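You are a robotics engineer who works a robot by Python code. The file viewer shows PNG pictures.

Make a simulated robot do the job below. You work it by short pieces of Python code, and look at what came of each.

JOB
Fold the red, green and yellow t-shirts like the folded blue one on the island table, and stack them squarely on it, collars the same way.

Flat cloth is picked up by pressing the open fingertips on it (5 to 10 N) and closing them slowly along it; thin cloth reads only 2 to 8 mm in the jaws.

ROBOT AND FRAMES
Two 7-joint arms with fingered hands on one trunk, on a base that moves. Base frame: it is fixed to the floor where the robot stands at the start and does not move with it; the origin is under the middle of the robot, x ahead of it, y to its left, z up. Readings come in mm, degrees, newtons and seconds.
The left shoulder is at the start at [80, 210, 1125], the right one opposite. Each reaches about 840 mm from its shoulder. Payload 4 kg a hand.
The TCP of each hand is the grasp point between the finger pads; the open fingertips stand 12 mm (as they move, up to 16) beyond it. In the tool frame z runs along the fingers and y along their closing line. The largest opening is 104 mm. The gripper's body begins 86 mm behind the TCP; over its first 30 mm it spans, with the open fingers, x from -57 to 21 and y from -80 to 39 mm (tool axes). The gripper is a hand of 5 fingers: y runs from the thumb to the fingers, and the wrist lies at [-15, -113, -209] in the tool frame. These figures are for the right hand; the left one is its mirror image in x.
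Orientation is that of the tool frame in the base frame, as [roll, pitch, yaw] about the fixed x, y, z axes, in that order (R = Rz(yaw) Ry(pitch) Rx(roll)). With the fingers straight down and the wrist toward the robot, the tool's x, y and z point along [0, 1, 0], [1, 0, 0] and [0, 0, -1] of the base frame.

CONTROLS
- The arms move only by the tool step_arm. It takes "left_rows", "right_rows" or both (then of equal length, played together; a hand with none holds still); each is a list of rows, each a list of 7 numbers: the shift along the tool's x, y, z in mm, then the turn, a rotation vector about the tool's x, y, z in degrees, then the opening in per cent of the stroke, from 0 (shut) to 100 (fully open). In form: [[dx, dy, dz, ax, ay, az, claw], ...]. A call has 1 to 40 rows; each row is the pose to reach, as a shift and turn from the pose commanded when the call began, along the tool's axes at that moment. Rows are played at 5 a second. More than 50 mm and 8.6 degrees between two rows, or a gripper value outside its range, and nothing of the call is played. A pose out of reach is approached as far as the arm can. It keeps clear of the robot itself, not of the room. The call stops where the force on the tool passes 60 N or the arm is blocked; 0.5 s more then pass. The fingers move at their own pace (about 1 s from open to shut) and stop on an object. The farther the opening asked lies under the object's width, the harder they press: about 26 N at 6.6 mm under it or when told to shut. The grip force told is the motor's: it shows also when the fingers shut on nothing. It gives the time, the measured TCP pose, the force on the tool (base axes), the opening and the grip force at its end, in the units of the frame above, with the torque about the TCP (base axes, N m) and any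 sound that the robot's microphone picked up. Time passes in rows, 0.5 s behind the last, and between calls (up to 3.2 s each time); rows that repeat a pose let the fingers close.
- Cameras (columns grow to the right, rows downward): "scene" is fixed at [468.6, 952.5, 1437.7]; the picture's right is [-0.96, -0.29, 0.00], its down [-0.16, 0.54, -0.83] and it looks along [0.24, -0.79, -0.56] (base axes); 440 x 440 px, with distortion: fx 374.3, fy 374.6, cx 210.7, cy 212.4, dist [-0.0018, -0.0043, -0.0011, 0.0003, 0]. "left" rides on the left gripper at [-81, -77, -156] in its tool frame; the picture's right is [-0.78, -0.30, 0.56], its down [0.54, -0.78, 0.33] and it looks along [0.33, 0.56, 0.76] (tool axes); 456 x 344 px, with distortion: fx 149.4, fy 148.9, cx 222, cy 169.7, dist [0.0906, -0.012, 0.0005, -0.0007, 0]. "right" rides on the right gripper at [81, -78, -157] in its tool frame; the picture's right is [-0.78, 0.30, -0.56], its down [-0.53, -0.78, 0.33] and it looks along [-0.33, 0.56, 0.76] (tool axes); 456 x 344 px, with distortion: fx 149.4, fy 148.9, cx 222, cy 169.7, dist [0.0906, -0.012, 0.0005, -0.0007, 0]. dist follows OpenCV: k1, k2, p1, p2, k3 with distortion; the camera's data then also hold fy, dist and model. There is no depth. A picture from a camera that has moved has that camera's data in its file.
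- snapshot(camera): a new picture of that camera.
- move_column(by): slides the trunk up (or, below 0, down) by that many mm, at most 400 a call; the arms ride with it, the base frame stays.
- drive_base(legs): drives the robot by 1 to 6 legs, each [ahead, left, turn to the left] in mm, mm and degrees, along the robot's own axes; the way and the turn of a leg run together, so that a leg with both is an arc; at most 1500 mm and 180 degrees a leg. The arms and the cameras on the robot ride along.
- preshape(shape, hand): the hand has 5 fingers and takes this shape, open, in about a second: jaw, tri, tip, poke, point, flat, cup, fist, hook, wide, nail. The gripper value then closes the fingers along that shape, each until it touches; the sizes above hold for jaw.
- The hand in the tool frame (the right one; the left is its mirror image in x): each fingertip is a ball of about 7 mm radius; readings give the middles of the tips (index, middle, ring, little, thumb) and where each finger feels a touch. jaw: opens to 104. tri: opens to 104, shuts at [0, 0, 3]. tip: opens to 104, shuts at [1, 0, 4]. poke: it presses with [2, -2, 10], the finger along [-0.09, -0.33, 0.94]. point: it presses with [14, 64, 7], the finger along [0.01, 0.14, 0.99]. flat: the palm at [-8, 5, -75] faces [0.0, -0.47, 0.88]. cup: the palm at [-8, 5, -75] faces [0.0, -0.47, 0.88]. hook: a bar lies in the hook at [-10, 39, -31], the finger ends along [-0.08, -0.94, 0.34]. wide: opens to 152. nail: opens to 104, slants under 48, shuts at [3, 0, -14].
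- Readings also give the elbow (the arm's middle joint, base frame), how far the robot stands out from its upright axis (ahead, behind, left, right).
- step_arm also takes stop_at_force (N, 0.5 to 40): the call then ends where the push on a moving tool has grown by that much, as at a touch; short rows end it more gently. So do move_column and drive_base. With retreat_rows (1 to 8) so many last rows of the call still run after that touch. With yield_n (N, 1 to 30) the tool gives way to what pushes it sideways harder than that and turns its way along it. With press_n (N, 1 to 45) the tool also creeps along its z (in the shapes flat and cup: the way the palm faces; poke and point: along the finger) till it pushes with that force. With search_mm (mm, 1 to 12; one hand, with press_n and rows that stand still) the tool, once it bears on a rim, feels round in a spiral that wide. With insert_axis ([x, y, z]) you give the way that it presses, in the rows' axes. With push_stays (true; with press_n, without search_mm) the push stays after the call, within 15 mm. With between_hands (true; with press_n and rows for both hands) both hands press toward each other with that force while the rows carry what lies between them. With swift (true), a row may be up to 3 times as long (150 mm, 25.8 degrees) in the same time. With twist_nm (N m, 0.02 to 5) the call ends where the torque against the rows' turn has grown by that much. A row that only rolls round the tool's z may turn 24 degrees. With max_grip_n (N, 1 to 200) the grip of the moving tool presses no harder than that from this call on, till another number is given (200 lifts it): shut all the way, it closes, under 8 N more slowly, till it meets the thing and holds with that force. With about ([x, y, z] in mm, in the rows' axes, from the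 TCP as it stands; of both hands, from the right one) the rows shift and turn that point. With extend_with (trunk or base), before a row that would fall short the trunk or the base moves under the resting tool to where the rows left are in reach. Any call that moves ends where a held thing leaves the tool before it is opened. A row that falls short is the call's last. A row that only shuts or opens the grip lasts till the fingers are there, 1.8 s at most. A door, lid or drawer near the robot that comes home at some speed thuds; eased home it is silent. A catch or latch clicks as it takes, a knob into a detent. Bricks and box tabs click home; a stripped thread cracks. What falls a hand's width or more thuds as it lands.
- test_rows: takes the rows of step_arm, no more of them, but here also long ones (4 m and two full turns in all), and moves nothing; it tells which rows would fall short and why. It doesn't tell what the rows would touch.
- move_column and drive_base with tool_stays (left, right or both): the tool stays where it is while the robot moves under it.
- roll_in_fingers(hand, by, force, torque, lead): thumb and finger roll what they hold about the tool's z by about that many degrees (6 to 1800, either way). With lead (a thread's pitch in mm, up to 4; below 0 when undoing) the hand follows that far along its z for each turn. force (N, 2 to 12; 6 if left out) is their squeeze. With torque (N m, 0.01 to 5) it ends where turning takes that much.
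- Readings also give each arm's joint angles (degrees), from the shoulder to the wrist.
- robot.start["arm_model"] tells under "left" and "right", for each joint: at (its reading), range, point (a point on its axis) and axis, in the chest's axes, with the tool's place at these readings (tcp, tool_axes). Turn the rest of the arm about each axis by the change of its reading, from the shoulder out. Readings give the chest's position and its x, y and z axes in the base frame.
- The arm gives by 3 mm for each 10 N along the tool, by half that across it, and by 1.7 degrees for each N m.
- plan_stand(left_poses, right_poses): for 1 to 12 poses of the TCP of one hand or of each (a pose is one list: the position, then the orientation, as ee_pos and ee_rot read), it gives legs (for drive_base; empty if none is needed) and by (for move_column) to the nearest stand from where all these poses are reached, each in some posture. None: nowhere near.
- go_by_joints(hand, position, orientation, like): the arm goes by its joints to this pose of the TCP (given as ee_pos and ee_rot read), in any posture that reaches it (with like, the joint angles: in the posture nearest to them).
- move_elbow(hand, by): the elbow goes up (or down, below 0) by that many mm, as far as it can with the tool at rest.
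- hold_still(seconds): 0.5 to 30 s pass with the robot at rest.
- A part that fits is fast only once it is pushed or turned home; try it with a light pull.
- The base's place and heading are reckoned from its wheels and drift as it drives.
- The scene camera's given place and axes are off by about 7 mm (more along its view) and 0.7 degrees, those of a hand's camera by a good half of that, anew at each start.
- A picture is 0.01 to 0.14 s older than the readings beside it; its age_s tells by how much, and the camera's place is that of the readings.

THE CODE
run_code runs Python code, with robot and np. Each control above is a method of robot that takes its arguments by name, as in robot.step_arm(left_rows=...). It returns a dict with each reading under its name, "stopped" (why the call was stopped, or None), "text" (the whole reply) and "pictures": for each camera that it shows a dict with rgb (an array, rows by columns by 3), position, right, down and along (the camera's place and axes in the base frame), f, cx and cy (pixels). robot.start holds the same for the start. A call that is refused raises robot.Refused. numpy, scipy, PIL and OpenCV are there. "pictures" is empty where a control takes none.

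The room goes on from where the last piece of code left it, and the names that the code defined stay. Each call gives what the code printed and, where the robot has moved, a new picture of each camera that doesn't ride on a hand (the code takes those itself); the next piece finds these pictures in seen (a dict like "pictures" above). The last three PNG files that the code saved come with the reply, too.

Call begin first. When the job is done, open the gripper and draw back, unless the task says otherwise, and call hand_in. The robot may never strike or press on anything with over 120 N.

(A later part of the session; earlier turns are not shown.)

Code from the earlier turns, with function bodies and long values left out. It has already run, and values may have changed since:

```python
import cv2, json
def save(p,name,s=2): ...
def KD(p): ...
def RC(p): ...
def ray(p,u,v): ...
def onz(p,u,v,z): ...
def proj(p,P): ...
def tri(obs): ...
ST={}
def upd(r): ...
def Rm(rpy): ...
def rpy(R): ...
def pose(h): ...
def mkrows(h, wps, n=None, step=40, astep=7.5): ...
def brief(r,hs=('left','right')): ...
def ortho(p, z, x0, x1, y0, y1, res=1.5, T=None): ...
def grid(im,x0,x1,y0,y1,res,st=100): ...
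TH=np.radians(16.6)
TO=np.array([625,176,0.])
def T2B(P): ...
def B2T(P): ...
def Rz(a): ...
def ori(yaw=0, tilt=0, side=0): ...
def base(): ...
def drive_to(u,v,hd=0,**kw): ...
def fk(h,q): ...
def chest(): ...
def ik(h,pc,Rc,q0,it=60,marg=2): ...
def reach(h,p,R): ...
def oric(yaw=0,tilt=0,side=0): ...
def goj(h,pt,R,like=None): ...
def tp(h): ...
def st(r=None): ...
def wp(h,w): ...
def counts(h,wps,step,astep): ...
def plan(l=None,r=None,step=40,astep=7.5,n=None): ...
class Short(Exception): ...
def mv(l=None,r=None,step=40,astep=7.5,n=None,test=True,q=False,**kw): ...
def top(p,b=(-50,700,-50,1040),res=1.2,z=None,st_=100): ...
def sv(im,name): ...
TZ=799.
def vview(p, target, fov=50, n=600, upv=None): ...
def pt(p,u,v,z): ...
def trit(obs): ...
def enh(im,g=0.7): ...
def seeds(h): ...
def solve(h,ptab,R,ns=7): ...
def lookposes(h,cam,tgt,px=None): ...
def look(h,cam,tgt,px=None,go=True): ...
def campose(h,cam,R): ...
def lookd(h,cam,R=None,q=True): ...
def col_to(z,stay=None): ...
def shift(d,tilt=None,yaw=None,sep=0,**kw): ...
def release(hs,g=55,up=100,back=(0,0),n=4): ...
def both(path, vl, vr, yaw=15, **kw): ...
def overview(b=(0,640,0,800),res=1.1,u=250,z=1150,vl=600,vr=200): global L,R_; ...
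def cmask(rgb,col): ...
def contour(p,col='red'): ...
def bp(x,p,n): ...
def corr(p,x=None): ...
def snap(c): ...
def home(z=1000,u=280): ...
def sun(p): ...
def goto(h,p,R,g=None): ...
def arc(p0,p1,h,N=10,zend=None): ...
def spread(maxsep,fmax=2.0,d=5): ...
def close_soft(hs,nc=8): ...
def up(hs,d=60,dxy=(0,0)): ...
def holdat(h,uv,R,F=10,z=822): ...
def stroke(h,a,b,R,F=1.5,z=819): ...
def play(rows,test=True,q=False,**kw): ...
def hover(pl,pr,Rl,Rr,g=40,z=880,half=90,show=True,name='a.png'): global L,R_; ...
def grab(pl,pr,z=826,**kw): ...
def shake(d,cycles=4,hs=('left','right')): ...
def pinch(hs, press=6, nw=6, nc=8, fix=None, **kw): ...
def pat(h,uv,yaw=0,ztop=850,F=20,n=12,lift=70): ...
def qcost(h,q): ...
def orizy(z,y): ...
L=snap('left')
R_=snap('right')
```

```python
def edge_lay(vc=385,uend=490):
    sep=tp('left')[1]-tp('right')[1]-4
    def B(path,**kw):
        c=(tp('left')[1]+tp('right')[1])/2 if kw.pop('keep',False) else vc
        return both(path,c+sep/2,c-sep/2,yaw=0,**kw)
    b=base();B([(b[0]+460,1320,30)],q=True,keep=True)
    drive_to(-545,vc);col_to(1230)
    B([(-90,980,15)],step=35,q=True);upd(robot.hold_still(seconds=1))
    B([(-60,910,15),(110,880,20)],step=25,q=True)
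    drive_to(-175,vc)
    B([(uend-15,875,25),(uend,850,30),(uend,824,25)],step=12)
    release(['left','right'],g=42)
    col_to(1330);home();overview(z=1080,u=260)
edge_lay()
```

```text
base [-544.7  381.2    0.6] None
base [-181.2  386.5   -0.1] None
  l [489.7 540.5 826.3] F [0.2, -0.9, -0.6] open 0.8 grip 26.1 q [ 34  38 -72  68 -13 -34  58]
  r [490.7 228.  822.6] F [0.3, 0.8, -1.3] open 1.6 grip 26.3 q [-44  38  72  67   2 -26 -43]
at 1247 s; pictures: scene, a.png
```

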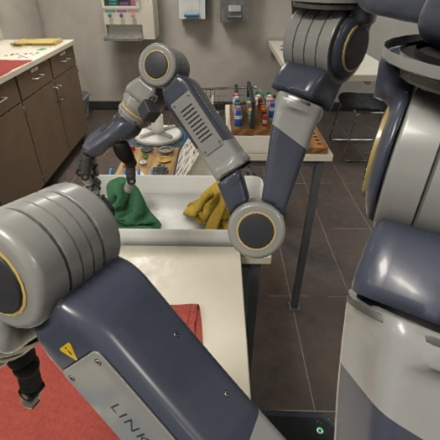

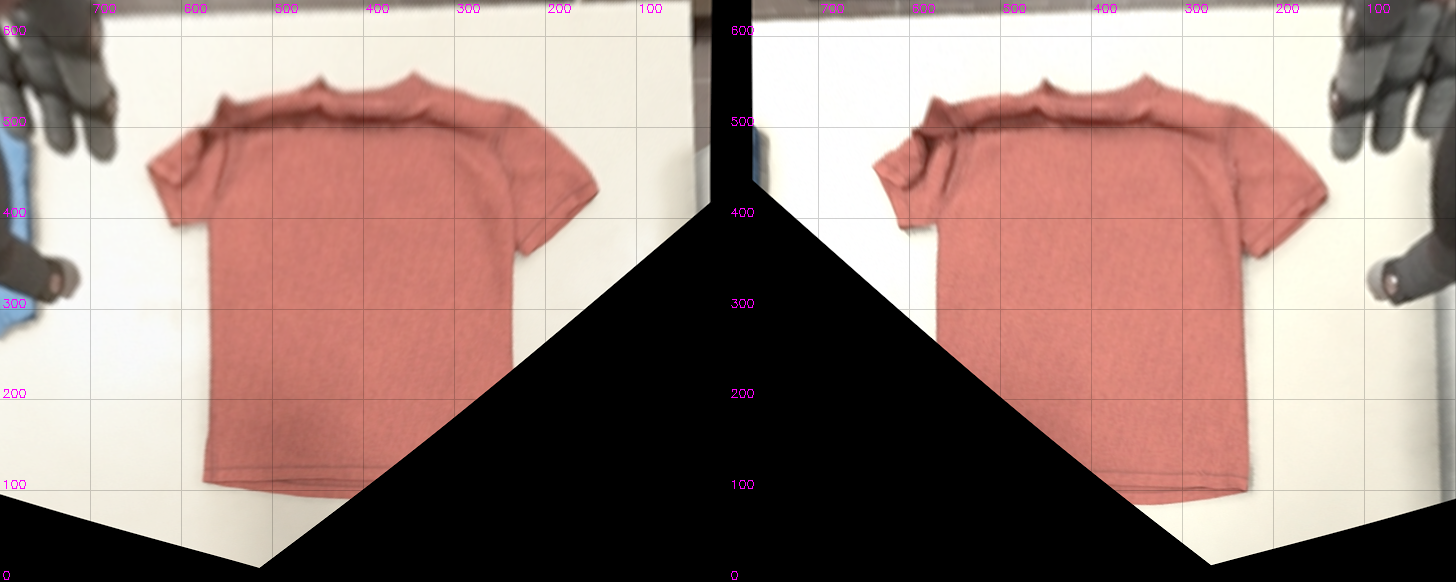

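```python
def tmask(im):
    f=im.astype(int);return (f.min(2)>150)&(f[...,0]-f[...,2]<60)
def register(Lp,Rp,apply=True):
    global TH,TO
    b=(380,720,-120,760);far=[];rt=[]
    for p in(Lp,Rp):
        im=ortho(p,TZ,*b,res=1,T=T2B);m=tmask(im);g=im.astype(int).sum(2)
        for v in range(130,660,10):
            c=int(b[3]-v);col=m[:,c]
            for r in range(15,180):
                if col[r:r+15].all() and not col[r-8:r].any() and g[r-8:r].min()>60: far.append((b[1]-r,v));break
    im=ortho(Lp,TZ,*b,res=1,T=T2B);m=tmask(im);g=im.astype(int).sum(2)
    for u in range(500,610,5):
        r=int(b[1]-u);row=m[r]
        for c in range(660,860):
            if row[c-15:c].all() and not row[c:c+5].any() and g[r,c:c+5].min()>60: rt.append((u,b[3]-c));break
    far=np.array(far,float);rt=np.array(rt,float)
    k=np.polyfit(far[:,1],far[:,0],1);ok=np.abs(np.polyval(k,far[:,1])-far[:,0])<7;k=np.polyfit(far[ok,1],far[ok,0],1)
    ang=-np.arctan(k[0]);v0=np.median(rt[:,1]) if len(rt)>3 else 0.;u0=np.polyval(k,v0)
    print('far edge angle %.2f, corner (%.0f,%.0f), n %d %d'%(np.degrees(ang),u0,v0,ok.sum(),len(rt)))
    if apply:
        C=T2B([u0,v0,0]);TH=TH+ang;TO=np.array([C[0]-630*np.cos(TH),C[1]-630*np.sin(TH),0])
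register(L,R_);print(base())
b=(0,640,0,800);sv(enh(np.hstack([top(L,b,1.1),top(R_,b,1.1)])),'a.png')
```

```text
far edge angle 1.83, corner (643,35), n 19 22
[-182.70231279  377.54690854   -1.92882285]
at 1247 s; pictures: a.png
```

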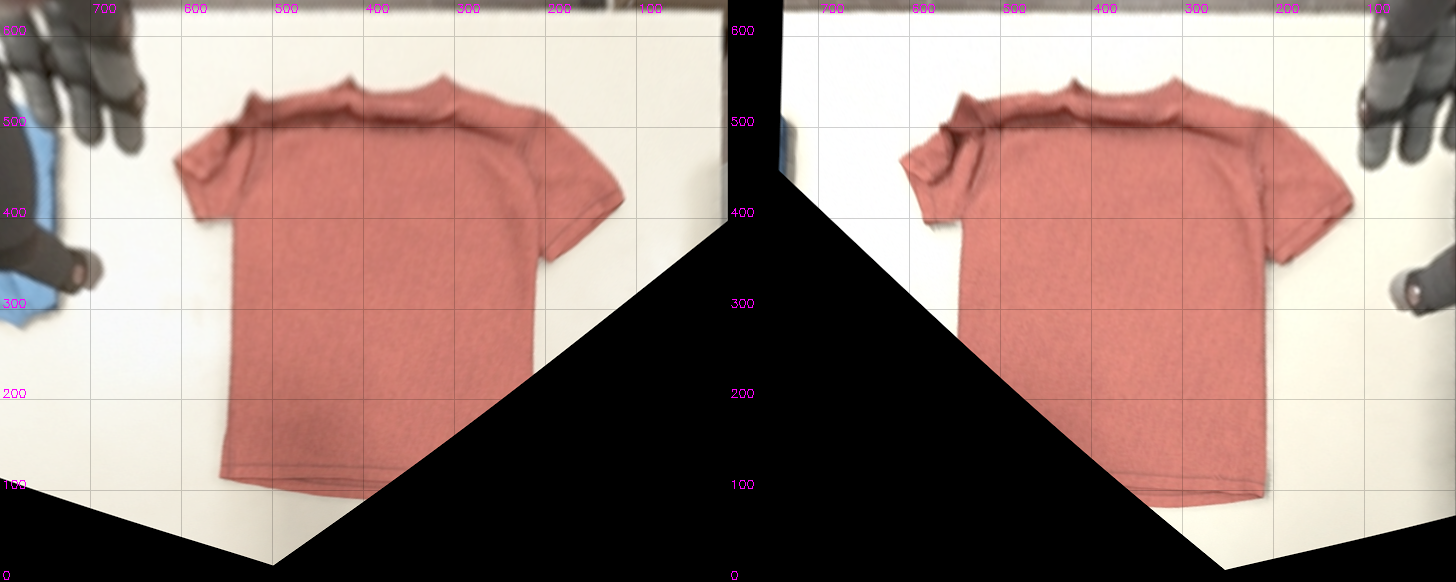

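```python
drive_to(-150,375,0);col_to(1250)
goto('right',[430,400,880],ori(70,10),0)
goto('left',[480,500,880],ori(-50,10),0)
holdat('right',[440,420],ori(70,10),z=820)
stroke('left',[478,505],[470,630],ori(-60,10),F=1.3,z=824)
stroke('left',[485,500],[560,530],ori(-50,15),F=1.3,z=824)
up(['right'])
holdat('right',[420,370],ori(70,10),z=820)
stroke('left',[485,430],[572,432],ori(-50,15),F=1.3,z=822)
up(['right'])
mv(l=[([420,450,880],ori(-70,10))],r=[([470,300,880],ori(50,15))],q=True)
holdat('left',[420,360],ori(-70,10),z=820)
stroke('right',[485,300],[572,298],ori(50,15),F=1.3,z=822)
up(['left'])
home();overview(z=1080,u=260)
```

```text
base [-146.1  376.5    0.1] None
  stopped: None ['left hand out of reach, approached as far as the arm can: row 15 (row 15: joint 4 at its end (1 is at the shoulder); short by 1.0 mm and 0.0 degrees)']
  l [561.9 528.  817.4] F [0.0, 0.2, 0.5] open 0.0 grip 25.9 q [  9  63 -38   3  97 -50 -92]
  r [443.1 423.2 810.4] F [-1.0, -0.5, 9.8] open 0.2 grip 26.0 q [-30  47  45  41  16 -67 -83]
Traceback (most recent call last):
  File "code120", line 7, in <module>
    stroke('left',[485,500],[560,530],ori(-50,15),F=1.3,z=824)
    ~~~~~~^^^^^^^^^^^^^^^^^^^^^^^^^^^^^^^^^^^^^^^^^^^^^^^^^^^^
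  File "code60", line 9, in stroke
    mv(**{h[0]:[(None,None),([b[0],b[1],z],None)]},n=[6,min(n,34)],press_n=F,test=False,q=True);up([h],50)
    ~~^^^^^^^^^^^^^^^^^^^^^^^^^^^^^^^^^^^^^^^^^^^^^^^^^^^^^^^^^^^^^^^^^^^^^^^^^^^^^^^^^^^^^^^^^
  File "code11", line 29, in mv
    return play(plan(l,r,step,astep,n),test,q,**kw)
  File "code65", line 5, in play
    if 'out of reach' in res['text']: raise Short('fell short while moving')
                                      ^^^^^^^^^^^^^^^^^^^^^^^^^^^^^^^^^^^^^^
Short: fell short while moving
at 1277 s; pictures: scene
```

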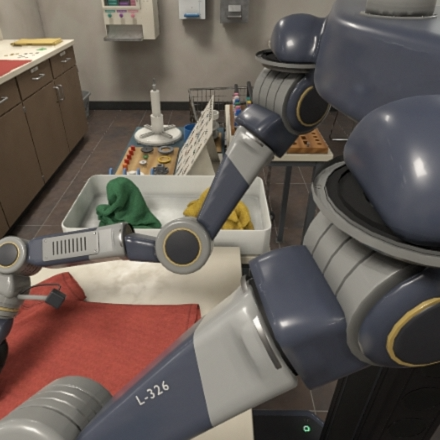

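```python
up(['left','right'],110);col_to(1200)
holdat('right',[420,350],ori(70,10),z=820)
stroke('left',[485,430],[568,432],ori(-35,15),F=1.3,z=822)
up(['right'])
mv(l=[([420,460,880],ori(-70,10))],r=[([470,290,880],ori(35,15))],q=True)
holdat('left',[420,380],ori(-70,10),z=820)
stroke('right',[485,300],[568,298],ori(35,15),F=1.3,z=822)
up(['left'])
col_to(1330);home();overview(z=1080,u=260)
```

```text
at 1316 s; pictures: scene, a.png
```

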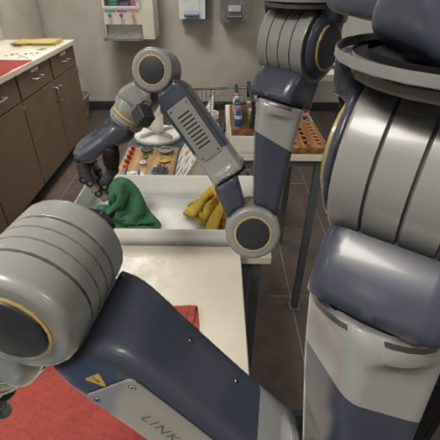

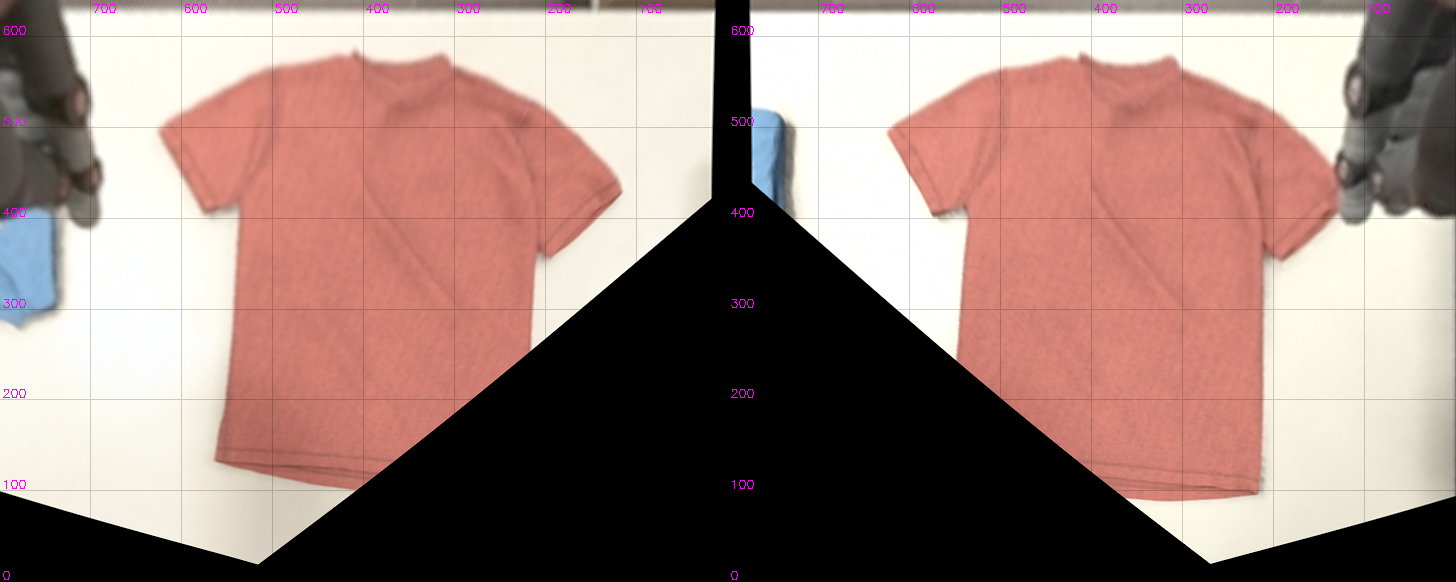

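```python
def setline(pa,pb):
    global CL
    pa=np.array(pa,float);pb=np.array(pb,float);ax=(pb-pa)/np.linalg.norm(pb-pa);CL=(pa,ax,np.array([-ax[1],ax[0]]),np.degrees(np.arctan2(ax[1],ax[0])))
def lat(p): return (np.array(p[:2])-CL[0])@CL[2]
def side_hover(side,far,near):
    # side +1: left flap. far/near: TCP marks
    a=CL[3];hf,hn=('left','right') if side>0 else ('right','left')
    Rf=ori(a-side*80);Rn=ori(a+side*80)
    goto(hf,[*far,900],Rf,30);goto(hn,[*near,900],Rn,30)
    if side>0: hover(far,near,Rf,Rn,g=30,z=900,half=70)
    else: hover(near,far,Rn,Rf,g=30,z=900,half=70)
def side_fold(side,far,near,W=92,cf=2,cn=8,zf=826):
    a=CL[3];hf,hn=('left','right') if side>0 else ('right','left');n=CL[2]*side
    fix={hf:'fingers',hn:'thumb'}
    grab(*((far,near) if side>0 else (near,far)),fix=fix)
    P={}
    for h,m,c,z,yaw,tl in((hf,far,cf,zf,a-side*80,-12),(hn,near,cn,823,a+side*80,20)):
        ex=np.array(m,float)-22*n;d=lat(ex)*side;land=ex+n*(2*(W+c)-2*d);r=d-W
        P[h[0]]=[(q,ori(yaw,tl*(i+1)/14)) for i,q in enumerate(arc(tp(h),[*land,z],max(25,0.68*r),N=14))]
        print(h,'d %.0f land'%d,land.round())
    mv(**P,n=[2]*14)
    global L,R_
    L=snap('left');R_=snap('right');b_=(60,620,200,560);sv(enh(np.hstack([top(L,b_,.9,z=TZ+8),top(R_,b_,.9,z=TZ+8)])),'a.png')
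def side_release(side):
    mv(l=[(None,None,30)],r=[(None,None,30)],n=[4],q=True,test=False)
    hf,hn=('left','right') if side>0 else ('right','left');s=-side
    mv(**{hf[0]:[(tp(hf)+[-5,15*s,12],None),(tp(hf)+[-30,15*s,70],None)],hn[0]:[(tp(hn)+[0,20*s,10],None),(tp(hn)+[0,30*s,70],None)]},step=12,q=True,test=False)
setline([115,389],[580,360])
col_to(1230)
side_hover(1,[474,602],[147,555])
```

```text
at 1339 s; pictures: scene, a.png
```

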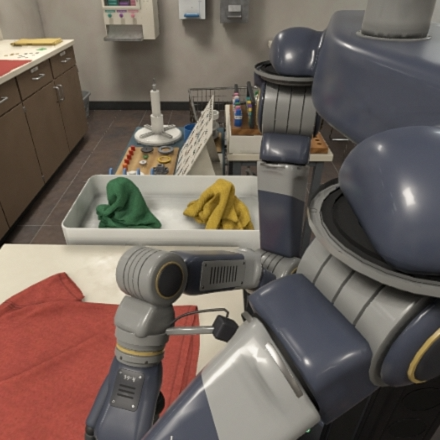

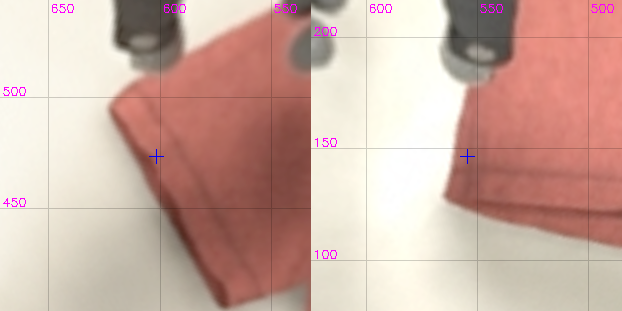

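```python
side_fold(1,[474,600],[143,555])
```

```text
pinched [('l', array([477., 587., 813.]), 4.4, 6.7), ('r', array([139., 544., 810.]), 6.7, 6.1)]
left d 211 land [458. 345.]
right d 145 land [136. 442.]
  l [459.  345.2 821. ] F [0.9, 0.1, 0.7] open 0.2 grip 25.1 q [-10  68 -58  17  76 -65 -67]
  r [137.6 442.  820.3] F [0.7, -0.4, 0.5] open 0.2 grip 25.9 q [-75 -18  34 107  49 -47 -48]
at 1352 s; pictures: scene, a.png
```

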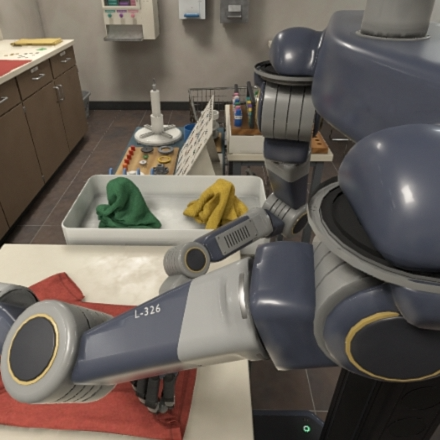

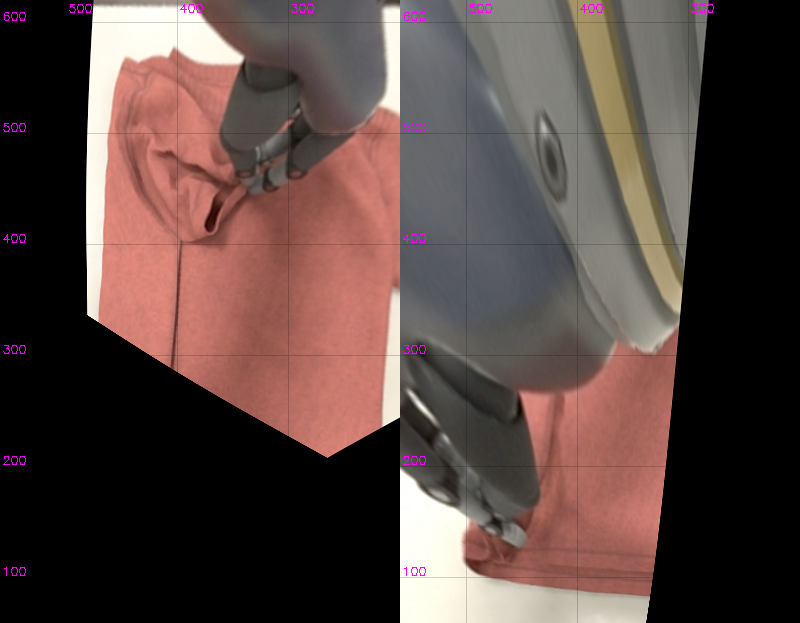

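```python
side_release(1)
def sleeve_stroke(side,u,v_edge,v_end):
    a=CL[3];hf,hn=('left','right') if side>0 else ('right','left')
    goto(hf,[u,v_edge-side*14,885],ori(a-side*70,20),0)
    goto(hn,[u,v_edge-side*85,885],ori(a+side*70,20),0)
    holdat(hf,[u,v_edge-side*14],ori(a-side*70,20),z=830,F=8)
    stroke(hn,[u-3,v_edge-side*75],[u-14,v_end],ori(a+side*70,20),F=1.2,z=828)
    up([hf])
sleeve_stroke(1,468,463,290)
col_to(1330);home();overview(z=1060,u=260,b=(40,620,80,560),res=.9)
```

```text
at 1390 s; pictures: scene, a.png
```

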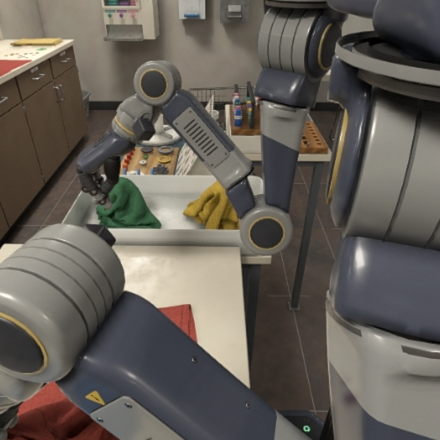

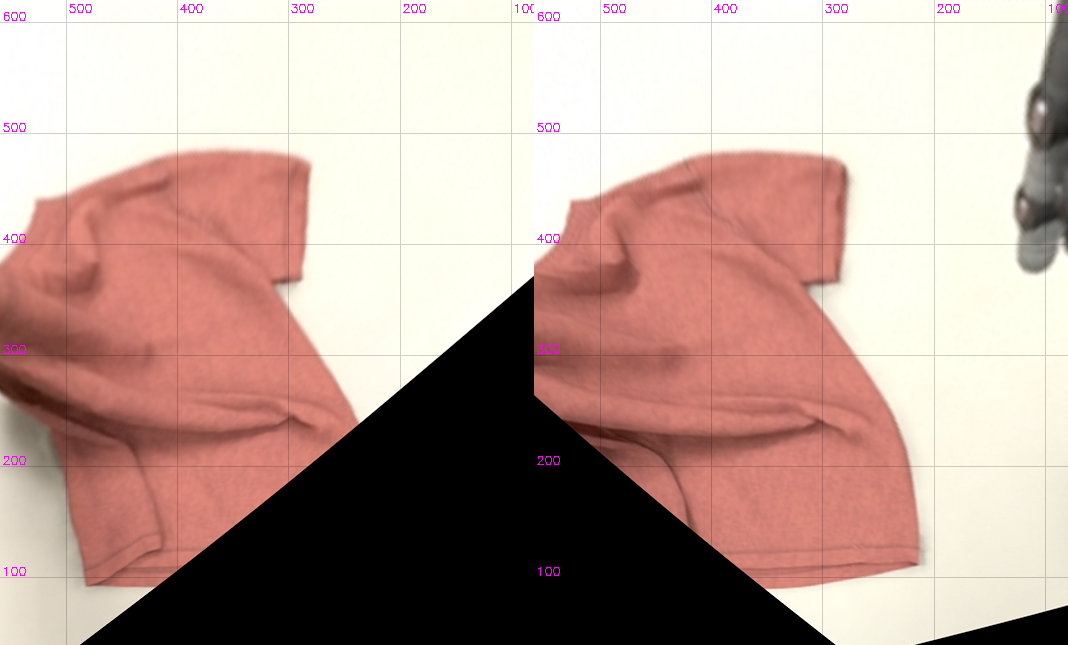

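```python
st();sv(enh(np.hstack([L['rgb'],R_['rgb']])),'a.png');print(ST['left_fingertips'])
```

```text
l [ 259.   599.7 1059.9] F [0.8, 0.3, -1.1] open 0.1 grip 26.3 q [ 72  25 -68 127  28 -95   5]
  r [ 260.2  200.  1061.3] F [-0.3, 0.3, 1.1] open 0.1 grip 25.0 q [ -49   16   53  128   -4 -102  -18]
[[-6.6, -0.7, 2.9], [10.3, 0.1, 2.9], [27.7, -0.2, -0.7], [42.2, 2.5, -11.8], [0.6, 3.0, 0.2]]
at 1390 s; pictures: a.png
```

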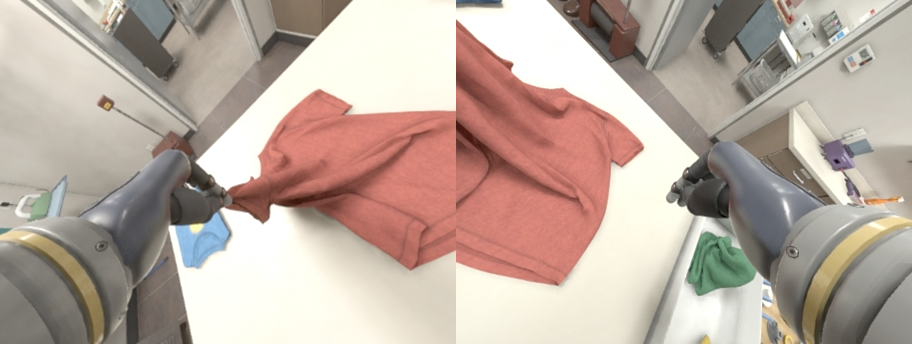

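```python
col_to(1260,stay='both')
mv(l=[([380,640,950],ori(-30,10)),([450,690,870],ori(-40,10)),([455,690,830],None)],step=20)
mv(l=[(None,None,80)],n=[6],q=True,test=False);up(['left'],100,(0,10))
L=snap('left');im1=L['rgb']
mv(l=[([300,620,1060],ori(-10))],r=[([300,250,1060],ori(10),50)],q=True)
L=snap('left');R_=snap('right');b=(0,640,100,800);sv(enh(np.hstack([top(L,b,1.1),top(R_,b,1.1)])),'a.png')
```

```text
l [454.7 690.3 829.9] F [0.2, 0.1, 0.2] open 0.1 grip 26.2 q [ 48  45 -51  50  76 -58 -67]
  r [ 259.8  201.4 1061.1] F [-0.3, 0.1, 0.1] open 0.1 grip 26.0 q [ -49   44   55  130  -26 -116  -39]
at 1408 s; pictures: scene, a.png
```

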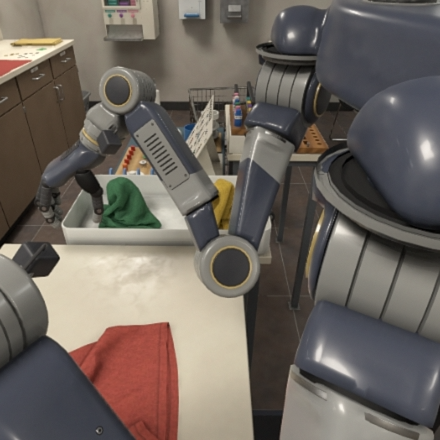

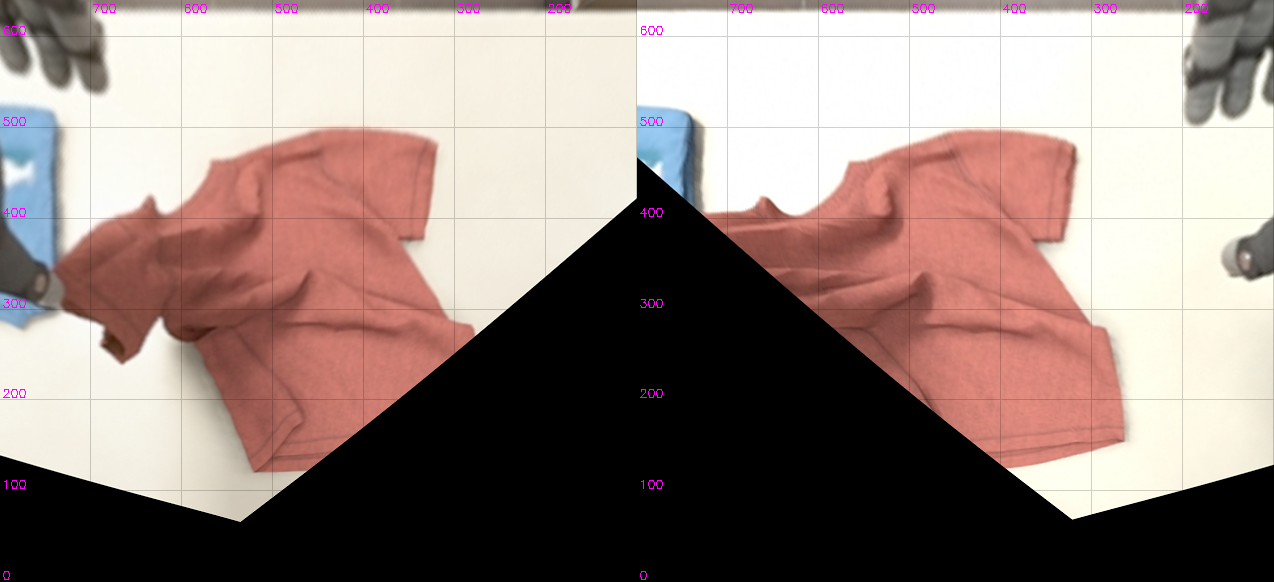

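```python
st();pos,R=pose('left');th=B2T(R@np.array(ST['left_fingertips'][4])+pos);print(th)
A=vview(L,th,45,500)['rgb']
R_=look('right',[330,330,1080],th+[0,0,-20]);B=vview(R_,th+[0,0,-20],35,500)['rgb']
sv(enh(np.hstack([A,B]),.6),'a.png')
```

```text
l [ 301.7  622.7 1058.3] F [-0.7, -0.3, -0.4] open 82.5 grip 0.1 q [ 60  49 -56 119  46 -98  16]
  r [ 299.8  248.5 1060.3] F [-1.0, 0.2, 0.5] open 50.4 grip 0.1 q [ -54   46   52  121  -29 -108  -31]
[ 253.85477802  630.44993767 1054.7963828 ]
look right 0.9 [392. 494. 999.] [-24.  46.  33.  46.  62. -86. -66.]
at 1414 s; pictures: scene, a.png
```

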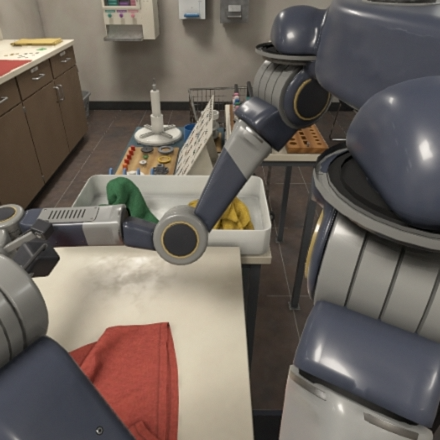

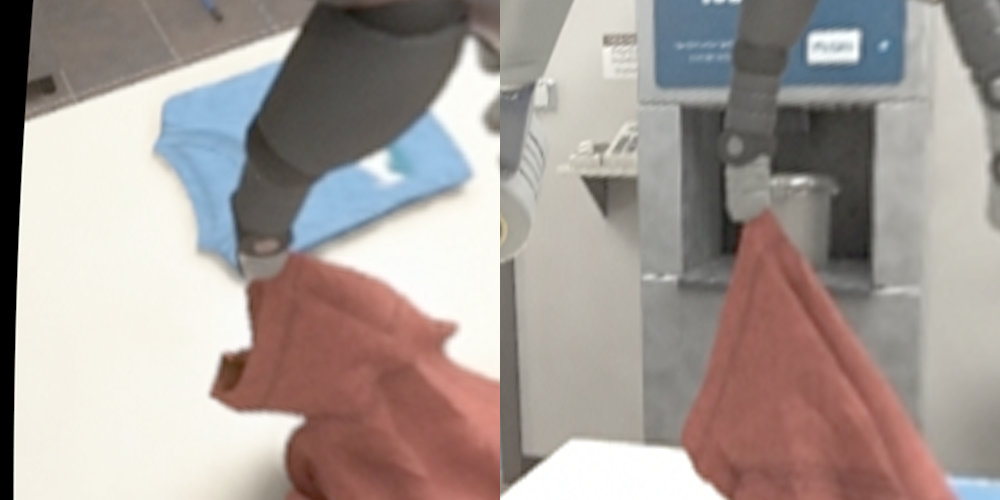

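```python
mv(r=[([400,400,960],ori(60,15),0)],q=True)
mv(l=[([400,640,920],ori(-60,10)),([450,630,835],ori(-70,15))],step=20)
pos,R=pose('left');th=B2T(R@np.array(ST['left_fingertips'][4])+pos);print(th)
R_=snap('right');sv(enh(top(R_,(280,560,420,740),.7,z=TZ+15,st_=50)),'a.png')
```

```text
l [448.4 626.5 836.7] F [-0.2, 0.1, 0.2] open 82.5 grip 0.1 q [ 34  54 -48  28  93 -76 -99]
  r [397.6 400.4 962.1] F [0.3, 0.0, -0.2] open 0.0 grip 26.3 q [-26  33  21  83  29 -81 -50]
[431.99110675 669.29615313 820.36623217]
at 1420 s; pictures: scene, a.png
```

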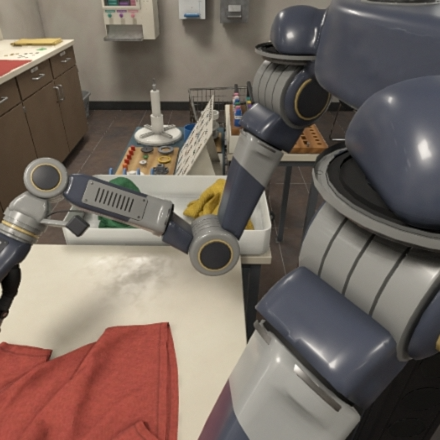

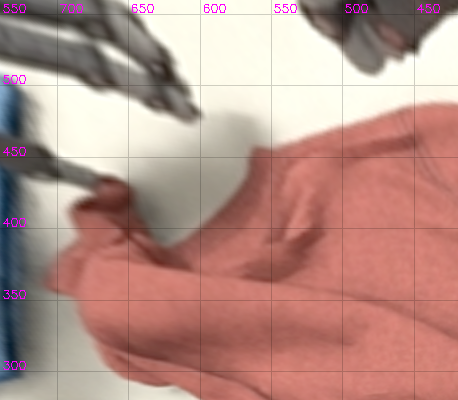

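```python
mv(l=[([450,660,880],None)],q=True)
holdat('right',[350,590],ori(60,15),z=832,F=12)
r=mv(l=[([450,690,1050],None)],step=10,stop_at_force=6)
L=snap('left');pos,R=pose('left');th=B2T(R@np.array(ST['left_fingertips'][4])+pos);sv(enh(vview(L,th,70,400)['rgb']),'a.png')
```

```text
l [ 450.5  688.6 1050.3] F [0.7, 0.0, -1.2] open 82.4 grip 0.1 q [ 43  71 -45  42  95 -93 -78]
  r [354.1 595.  816.5] F [-0.2, -0.6, 11.3] open 0.0 grip 25.8 q [-44  34  12  50  25 -38 -42]
at 1433 s; pictures: scene, a.png
```

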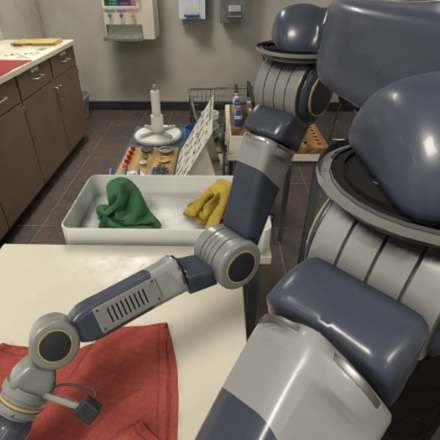

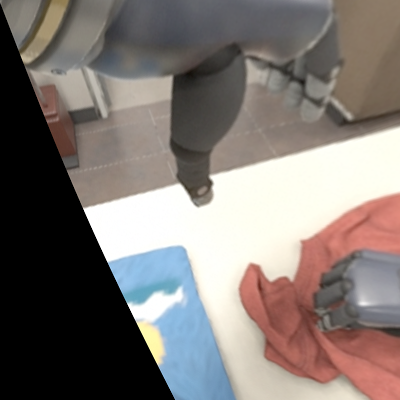

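```python
up(['right'],100);mv(r=[([330,380,980],ori(20,0),45)],l=[([330,730,980],ori(-20,0),45)],q=True)
L=snap('left');R_=snap('right');sv(enh(np.hstack([top(L,(220,560,480,780),.6,z=TZ+10,st_=50),top(R_,(220,560,330,630),.6,z=TZ+10,st_=50)])),'a.png')
```

```text
at 1437 s; pictures: scene, a.png
```

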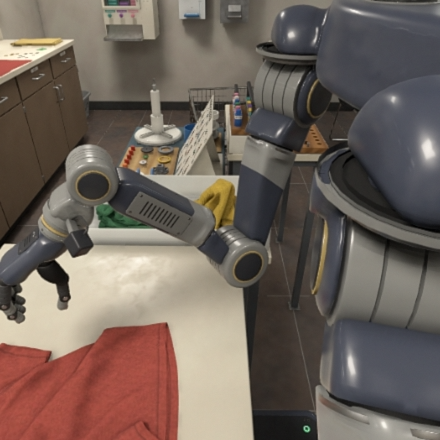

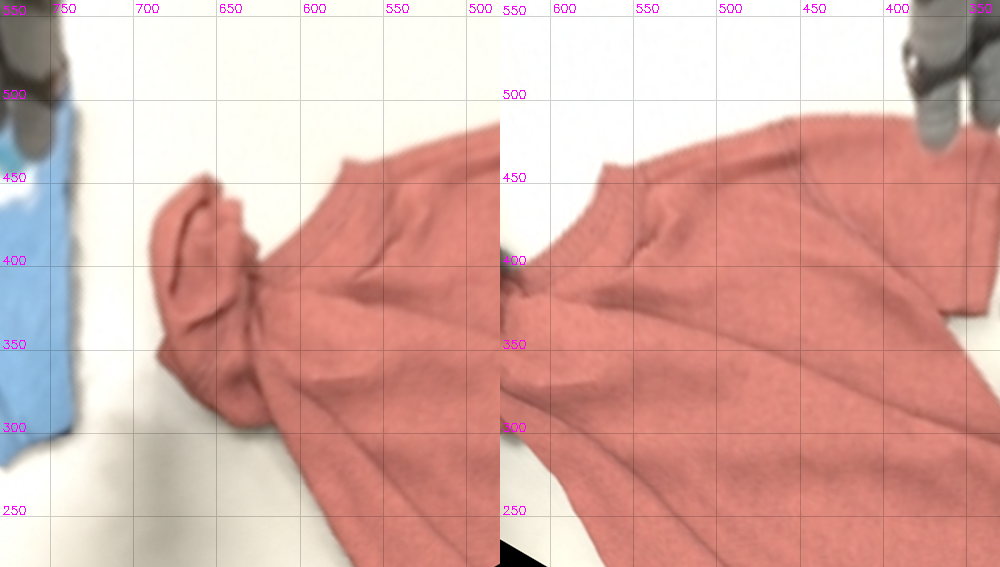

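```python
hover([438,664],[474,445],ori(-10,0),ori(5,0),g=42,z=900,show=False)
grab([438,664],[474,445],z=832,nw=8,press=7)
mv(l=[([420,640,950],ori(-20,5))],r=[([430,290,950],ori(0,5))],step=20)
mv(l=[([380,610,1060],ori(-25,15))],r=[([380,230,1060],ori(0,15))],step=20,q=True)
spread(420,0.8,d=5)
L=snap('left');R_=snap('right');sv(enh(np.hstack([L['rgb'],R_['rgb']])),'a.png')
```

```text
pinched [('l', array([439., 666., 811.]), 3.5, 6.8), ('r', array([478., 446., 811.]), 8.6, 8.3)]
  l [420.2 639.3 947. ] F [-0.2, -0.2, 0.0] open 0.0 grip 25.8 q [ 57  46 -64  88  48 -66  -8]
  r [428.4 288.9 944.6] F [0.0, 0.3, 0.2] open 6.5 grip 26.3 q [-30  30  19  90 -17 -76   8]
 sep 379 T 0.5; sep 390 T 0.5; sep 397 T 0.9;
at 1455 s; pictures: scene, a.png
```

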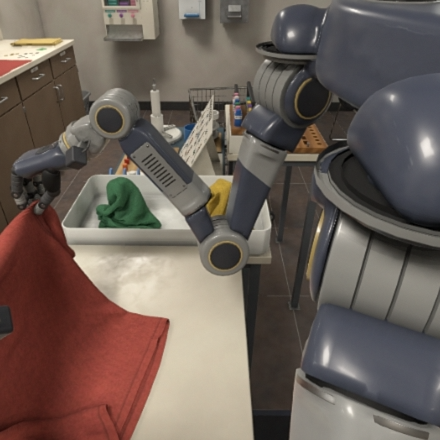

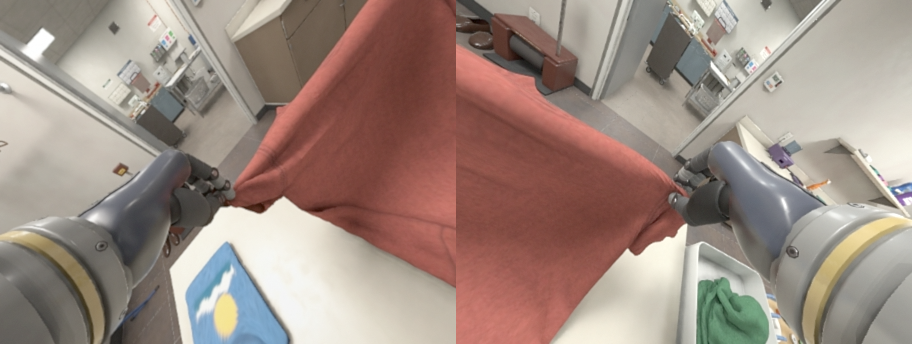

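```python
mv(l=[([500,612,920],ori(-25,25)),([505,612,875],None),([470,612,828],ori(-25,15))],r=[([520,226,920],ori(0,25)),([530,226,875],None),([505,226,828],ori(0,20))],step=15)
mv(l=[(None,None,70)],n=[6],q=True,test=False);up(['left'],70,(-10,15))
L=snap('left');A=L['rgb']
mv(l=[([460,560,930],ori(0,0))],q=True)
L=snap('left');sv(enh(np.hstack([top(L,(330,610,380,680),.6,z=TZ+8,st_=50)[:344*1+122],np.vstack([A,np.zeros((122,456,3),np.uint8)])])),'a.png')
```

```text
l [470.4 613.4 827.1] F [0.5, -0.4, 0.6] open 0.0 grip 26.3 q [ 50  36 -63  65  60 -37 -35]
  r [505.8 223.9 830.1] F [0.8, 1.2, -0.7] open 6.1 grip 25.9 q [-21  24  23  66 -10 -31   1]
at 1467 s; pictures: scene, a.png
```

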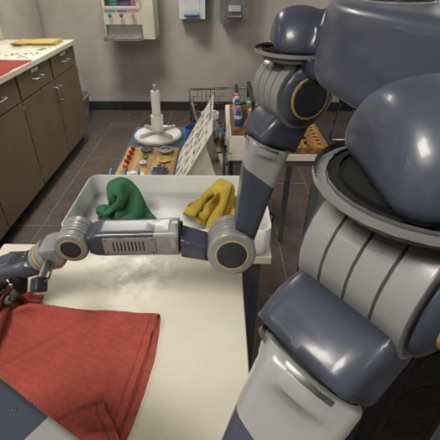

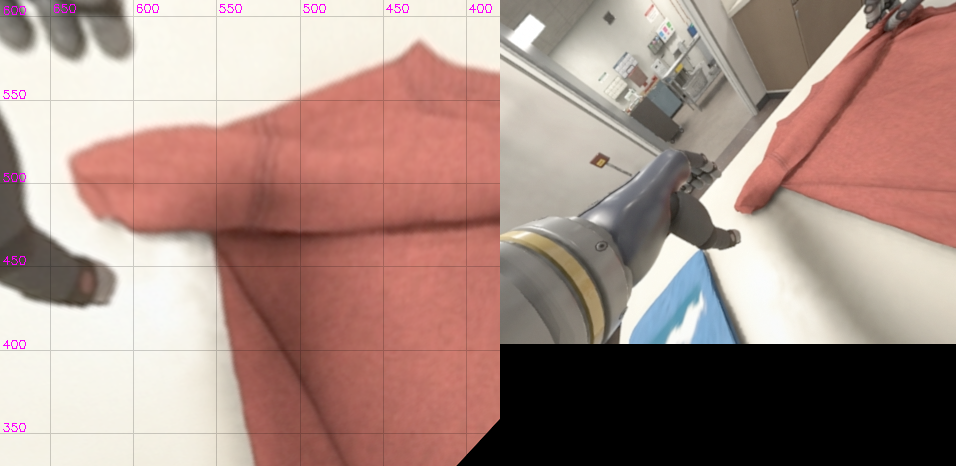

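```python
mv(l=[([528,529,880],ori(12,5),38)],q=True)
grab([528,529],None,z=828,nw=7,press=7)
mv(l=[([450,532,950],ori(3,5))],r=[([450,226,950],ori(-3,5))],step=20)
col_to(1440)
both([(370,1200,15),(370,1350,40)],532,226,yaw=0,step=35,q=True)
spread(345,0.9,d=4)
shake([55,0,25],5);st()
L=snap('left');R_=snap('right');sv(enh(np.hstack([L['rgb'],R_['rgb']])),'a.png')
```

```text
pinched [('l', array([531., 527., 811.]), 4.7, 6.4)]
  l [448.  532.5 947.5] F [0.4, -0.1, 0.1] open 4.6 grip 25.5 q [ 32  44 -60  88  14 -75  36]
  r [450.1 227.8 952. ] F [-0.2, 1.0, -0.2] open 5.7 grip 25.8 q [-25  32  24  88 -14 -75   1]
 sep 306 T 0.3; sep 316 T 0.5; sep 324 T 1.0;
  l [ 373.4  539.1 1347.6] F [-0.5, -0.6, -0.7] open 0.1 grip 26.0 q [ 43  42 -60 129   1 -79  36]
  r [ 370.8  218.9 1350.7] F [0.6, 0.4, -0.2] open 5.4 grip 26.1 q [-20  25  10 130 -12 -77   1]
at 1493 s; pictures: scene, a.png
```

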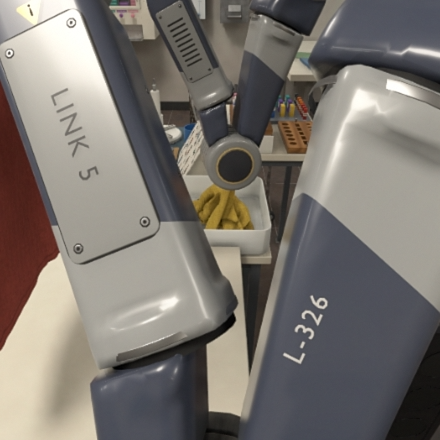

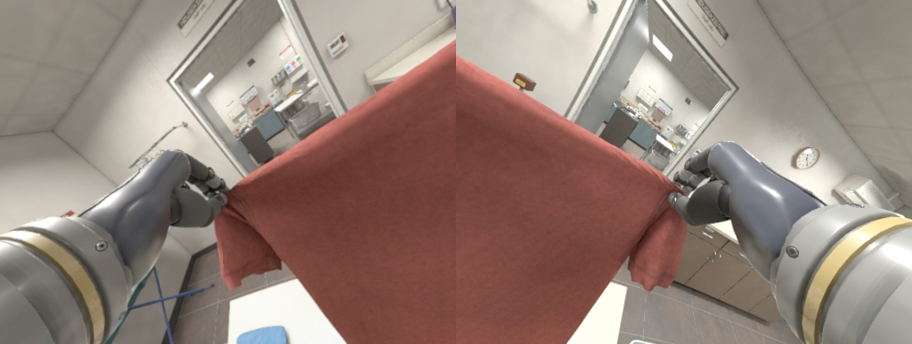

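```python
def letgo(hs,g=60,lift=65,dxy=(0,0),name='a.png'):
    mv(**{h[0]:[(None,None,g)] for h in hs},n=[6],q=True,test=False)
    mv(**{h[0]:[(tp(h)+[*(dxy[h] if isinstance(dxy,dict) else dxy),lift],None)] for h in hs},step=15,q=True,test=False)
    ims=[]
    for h in hs:
        p=snap(h);ims.append(p['rgb'][90:290,90:370])
    sv(cv2.resize(enh(np.hstack(ims)),None,fx=1.5,fy=1.5),name)
def edge_lay(vc=385,uend=485):
    sep=tp('left')[1]-tp('right')[1]-5
    def B(path,**kw):
        c=(tp('left')[1]+tp('right')[1])/2 if kw.pop('keep',False) else vc
        return both(path,c+sep/2,c-sep/2,yaw=0,**kw)
    b=base();B([(b[0]+460,1320,30)],q=True,keep=True)
    drive_to(-545,vc);col_to(1230)
    B([(-90,980,15)],step=35,q=True);upd(robot.hold_still(seconds=1))
    B([(-60,910,15),(110,880,20)],step=25,q=True)
    drive_to(-175,vc)
    B([(uend-15,875,25),(uend,850,30),(uend,824,25)],step=12)
    letgo(['left','right'])
edge_lay()
```

```text
base [-547.5  381.5    0.5] None
base [-179.2  384.     0.5] None
  l [486.1 541.3 822.6] F [-0.4, -0.4, 0.9] open 0.1 grip 25.8 q [ 30  32 -62  68 -14 -33  49]
  r [484.5 227.9 823.8] F [-0.8, 0.5, 0.1] open 5.3 grip 25.9 q [-14  21  13  70  -8 -28   4]
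at 1519 s; pictures: scene, a.png
```

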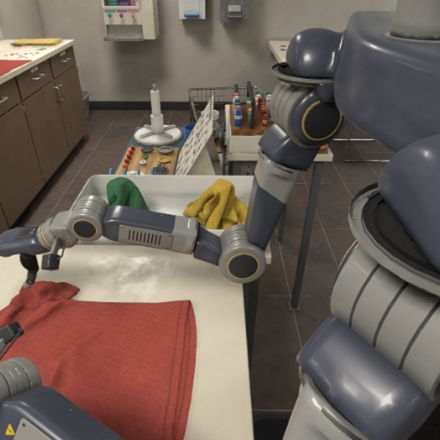

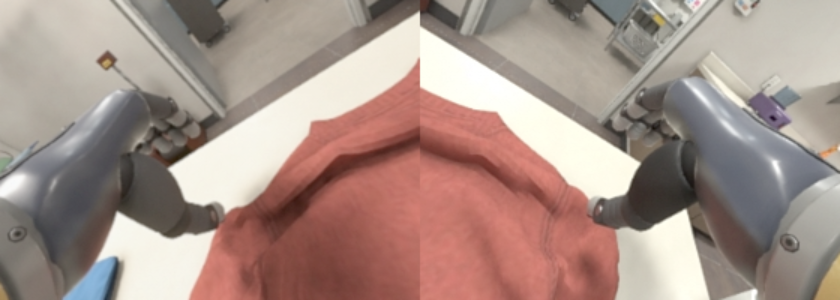

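```python
up(['left','right'],50)
ims=[snap(h)['rgb'][90:290,90:370] for h in('left','right')];sv(cv2.resize(enh(np.hstack(ims)),None,fx=1.5,fy=1.5),'a.png')
```

```text
at 1520 s; pictures: scene, a.png
```

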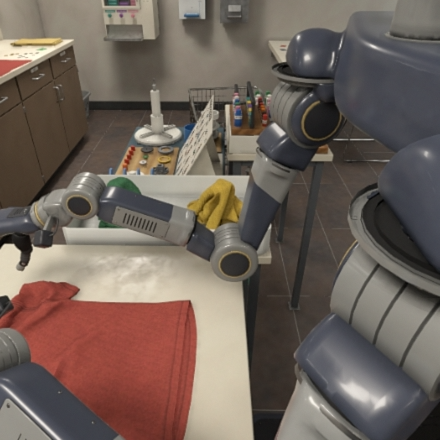

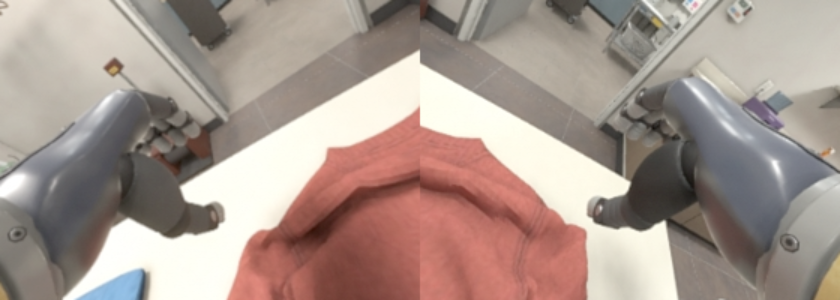

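```python
def survey(reg=True,b=(0,640,50,750),res=1.1):
    col_to(1330);home();overview(z=1080,u=260)
    if reg: register(L,R_)
    sv(enh(np.hstack([top(L,b,res),top(R_,b,res)])),'a.png')
survey()
```

```text
far edge angle 0.34, corner (630,0), n 53 0
at 1527 s; pictures: scene, a.png
```

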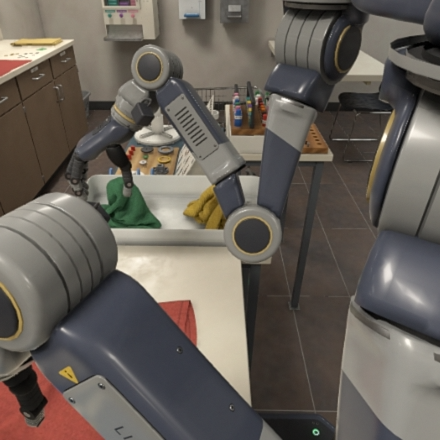

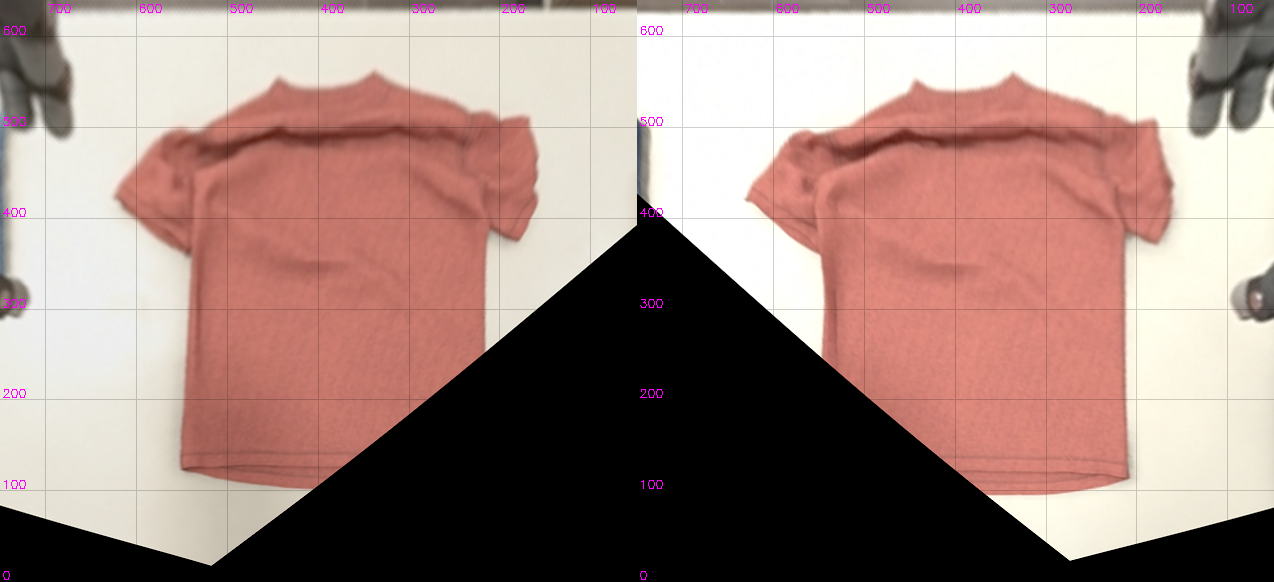

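```python
def smooth_top(vc,un,left=True,right=True):
    # un: u of the neck points
    col_to(1205)
    if left:
        goto('right',[un-130,vc+20,880],ori(70,10),0);goto('left',[un-90,vc+130,880],ori(-50,10),0)
        holdat('right',[un-135,vc+30],ori(70,10),z=820)
        stroke('left',[un-95,vc+130],[un-105,vc+260],ori(-55,10),F=1.2,z=824)
        stroke('left',[un-90,vc+120],[un-10,vc+150],ori(-38,15),F=1.2,z=824)
        up(['right']);holdat('right',[un-150,vc-25],ori(70,10),z=820)
        stroke('left',[un-85,vc+55],[un+12,vc+55],ori(-35,15),F=1.2,z=822);up(['right'])
    if right:
        goto('left',[un-130,vc+120,880],ori(-70,10),0);goto('right',[un-90,vc-130,880],ori(50,10),0)
        holdat('left',[un-135,vc-30],ori(-70,10),z=820)
        stroke('right',[un-95,vc-130],[un-105,vc-260],ori(55,10),F=1.2,z=824)
        stroke('right',[un-90,vc-120],[un-10,vc-150],ori(38,15),F=1.2,z=824)
        up(['left']);holdat('left',[un-150,vc+25],ori(-70,10),z=820)
        stroke('right',[un-85,vc-55],[un+12,vc-55],ori(35,15),F=1.2,z=822);up(['left'])
drive_to(-145,382)
smooth_top(383,556)
up(['left','right'],40)
survey(reg=False)
```

```text
base [-142.   383.7    0.1] None
at 1622 s; pictures: scene, a.png
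```

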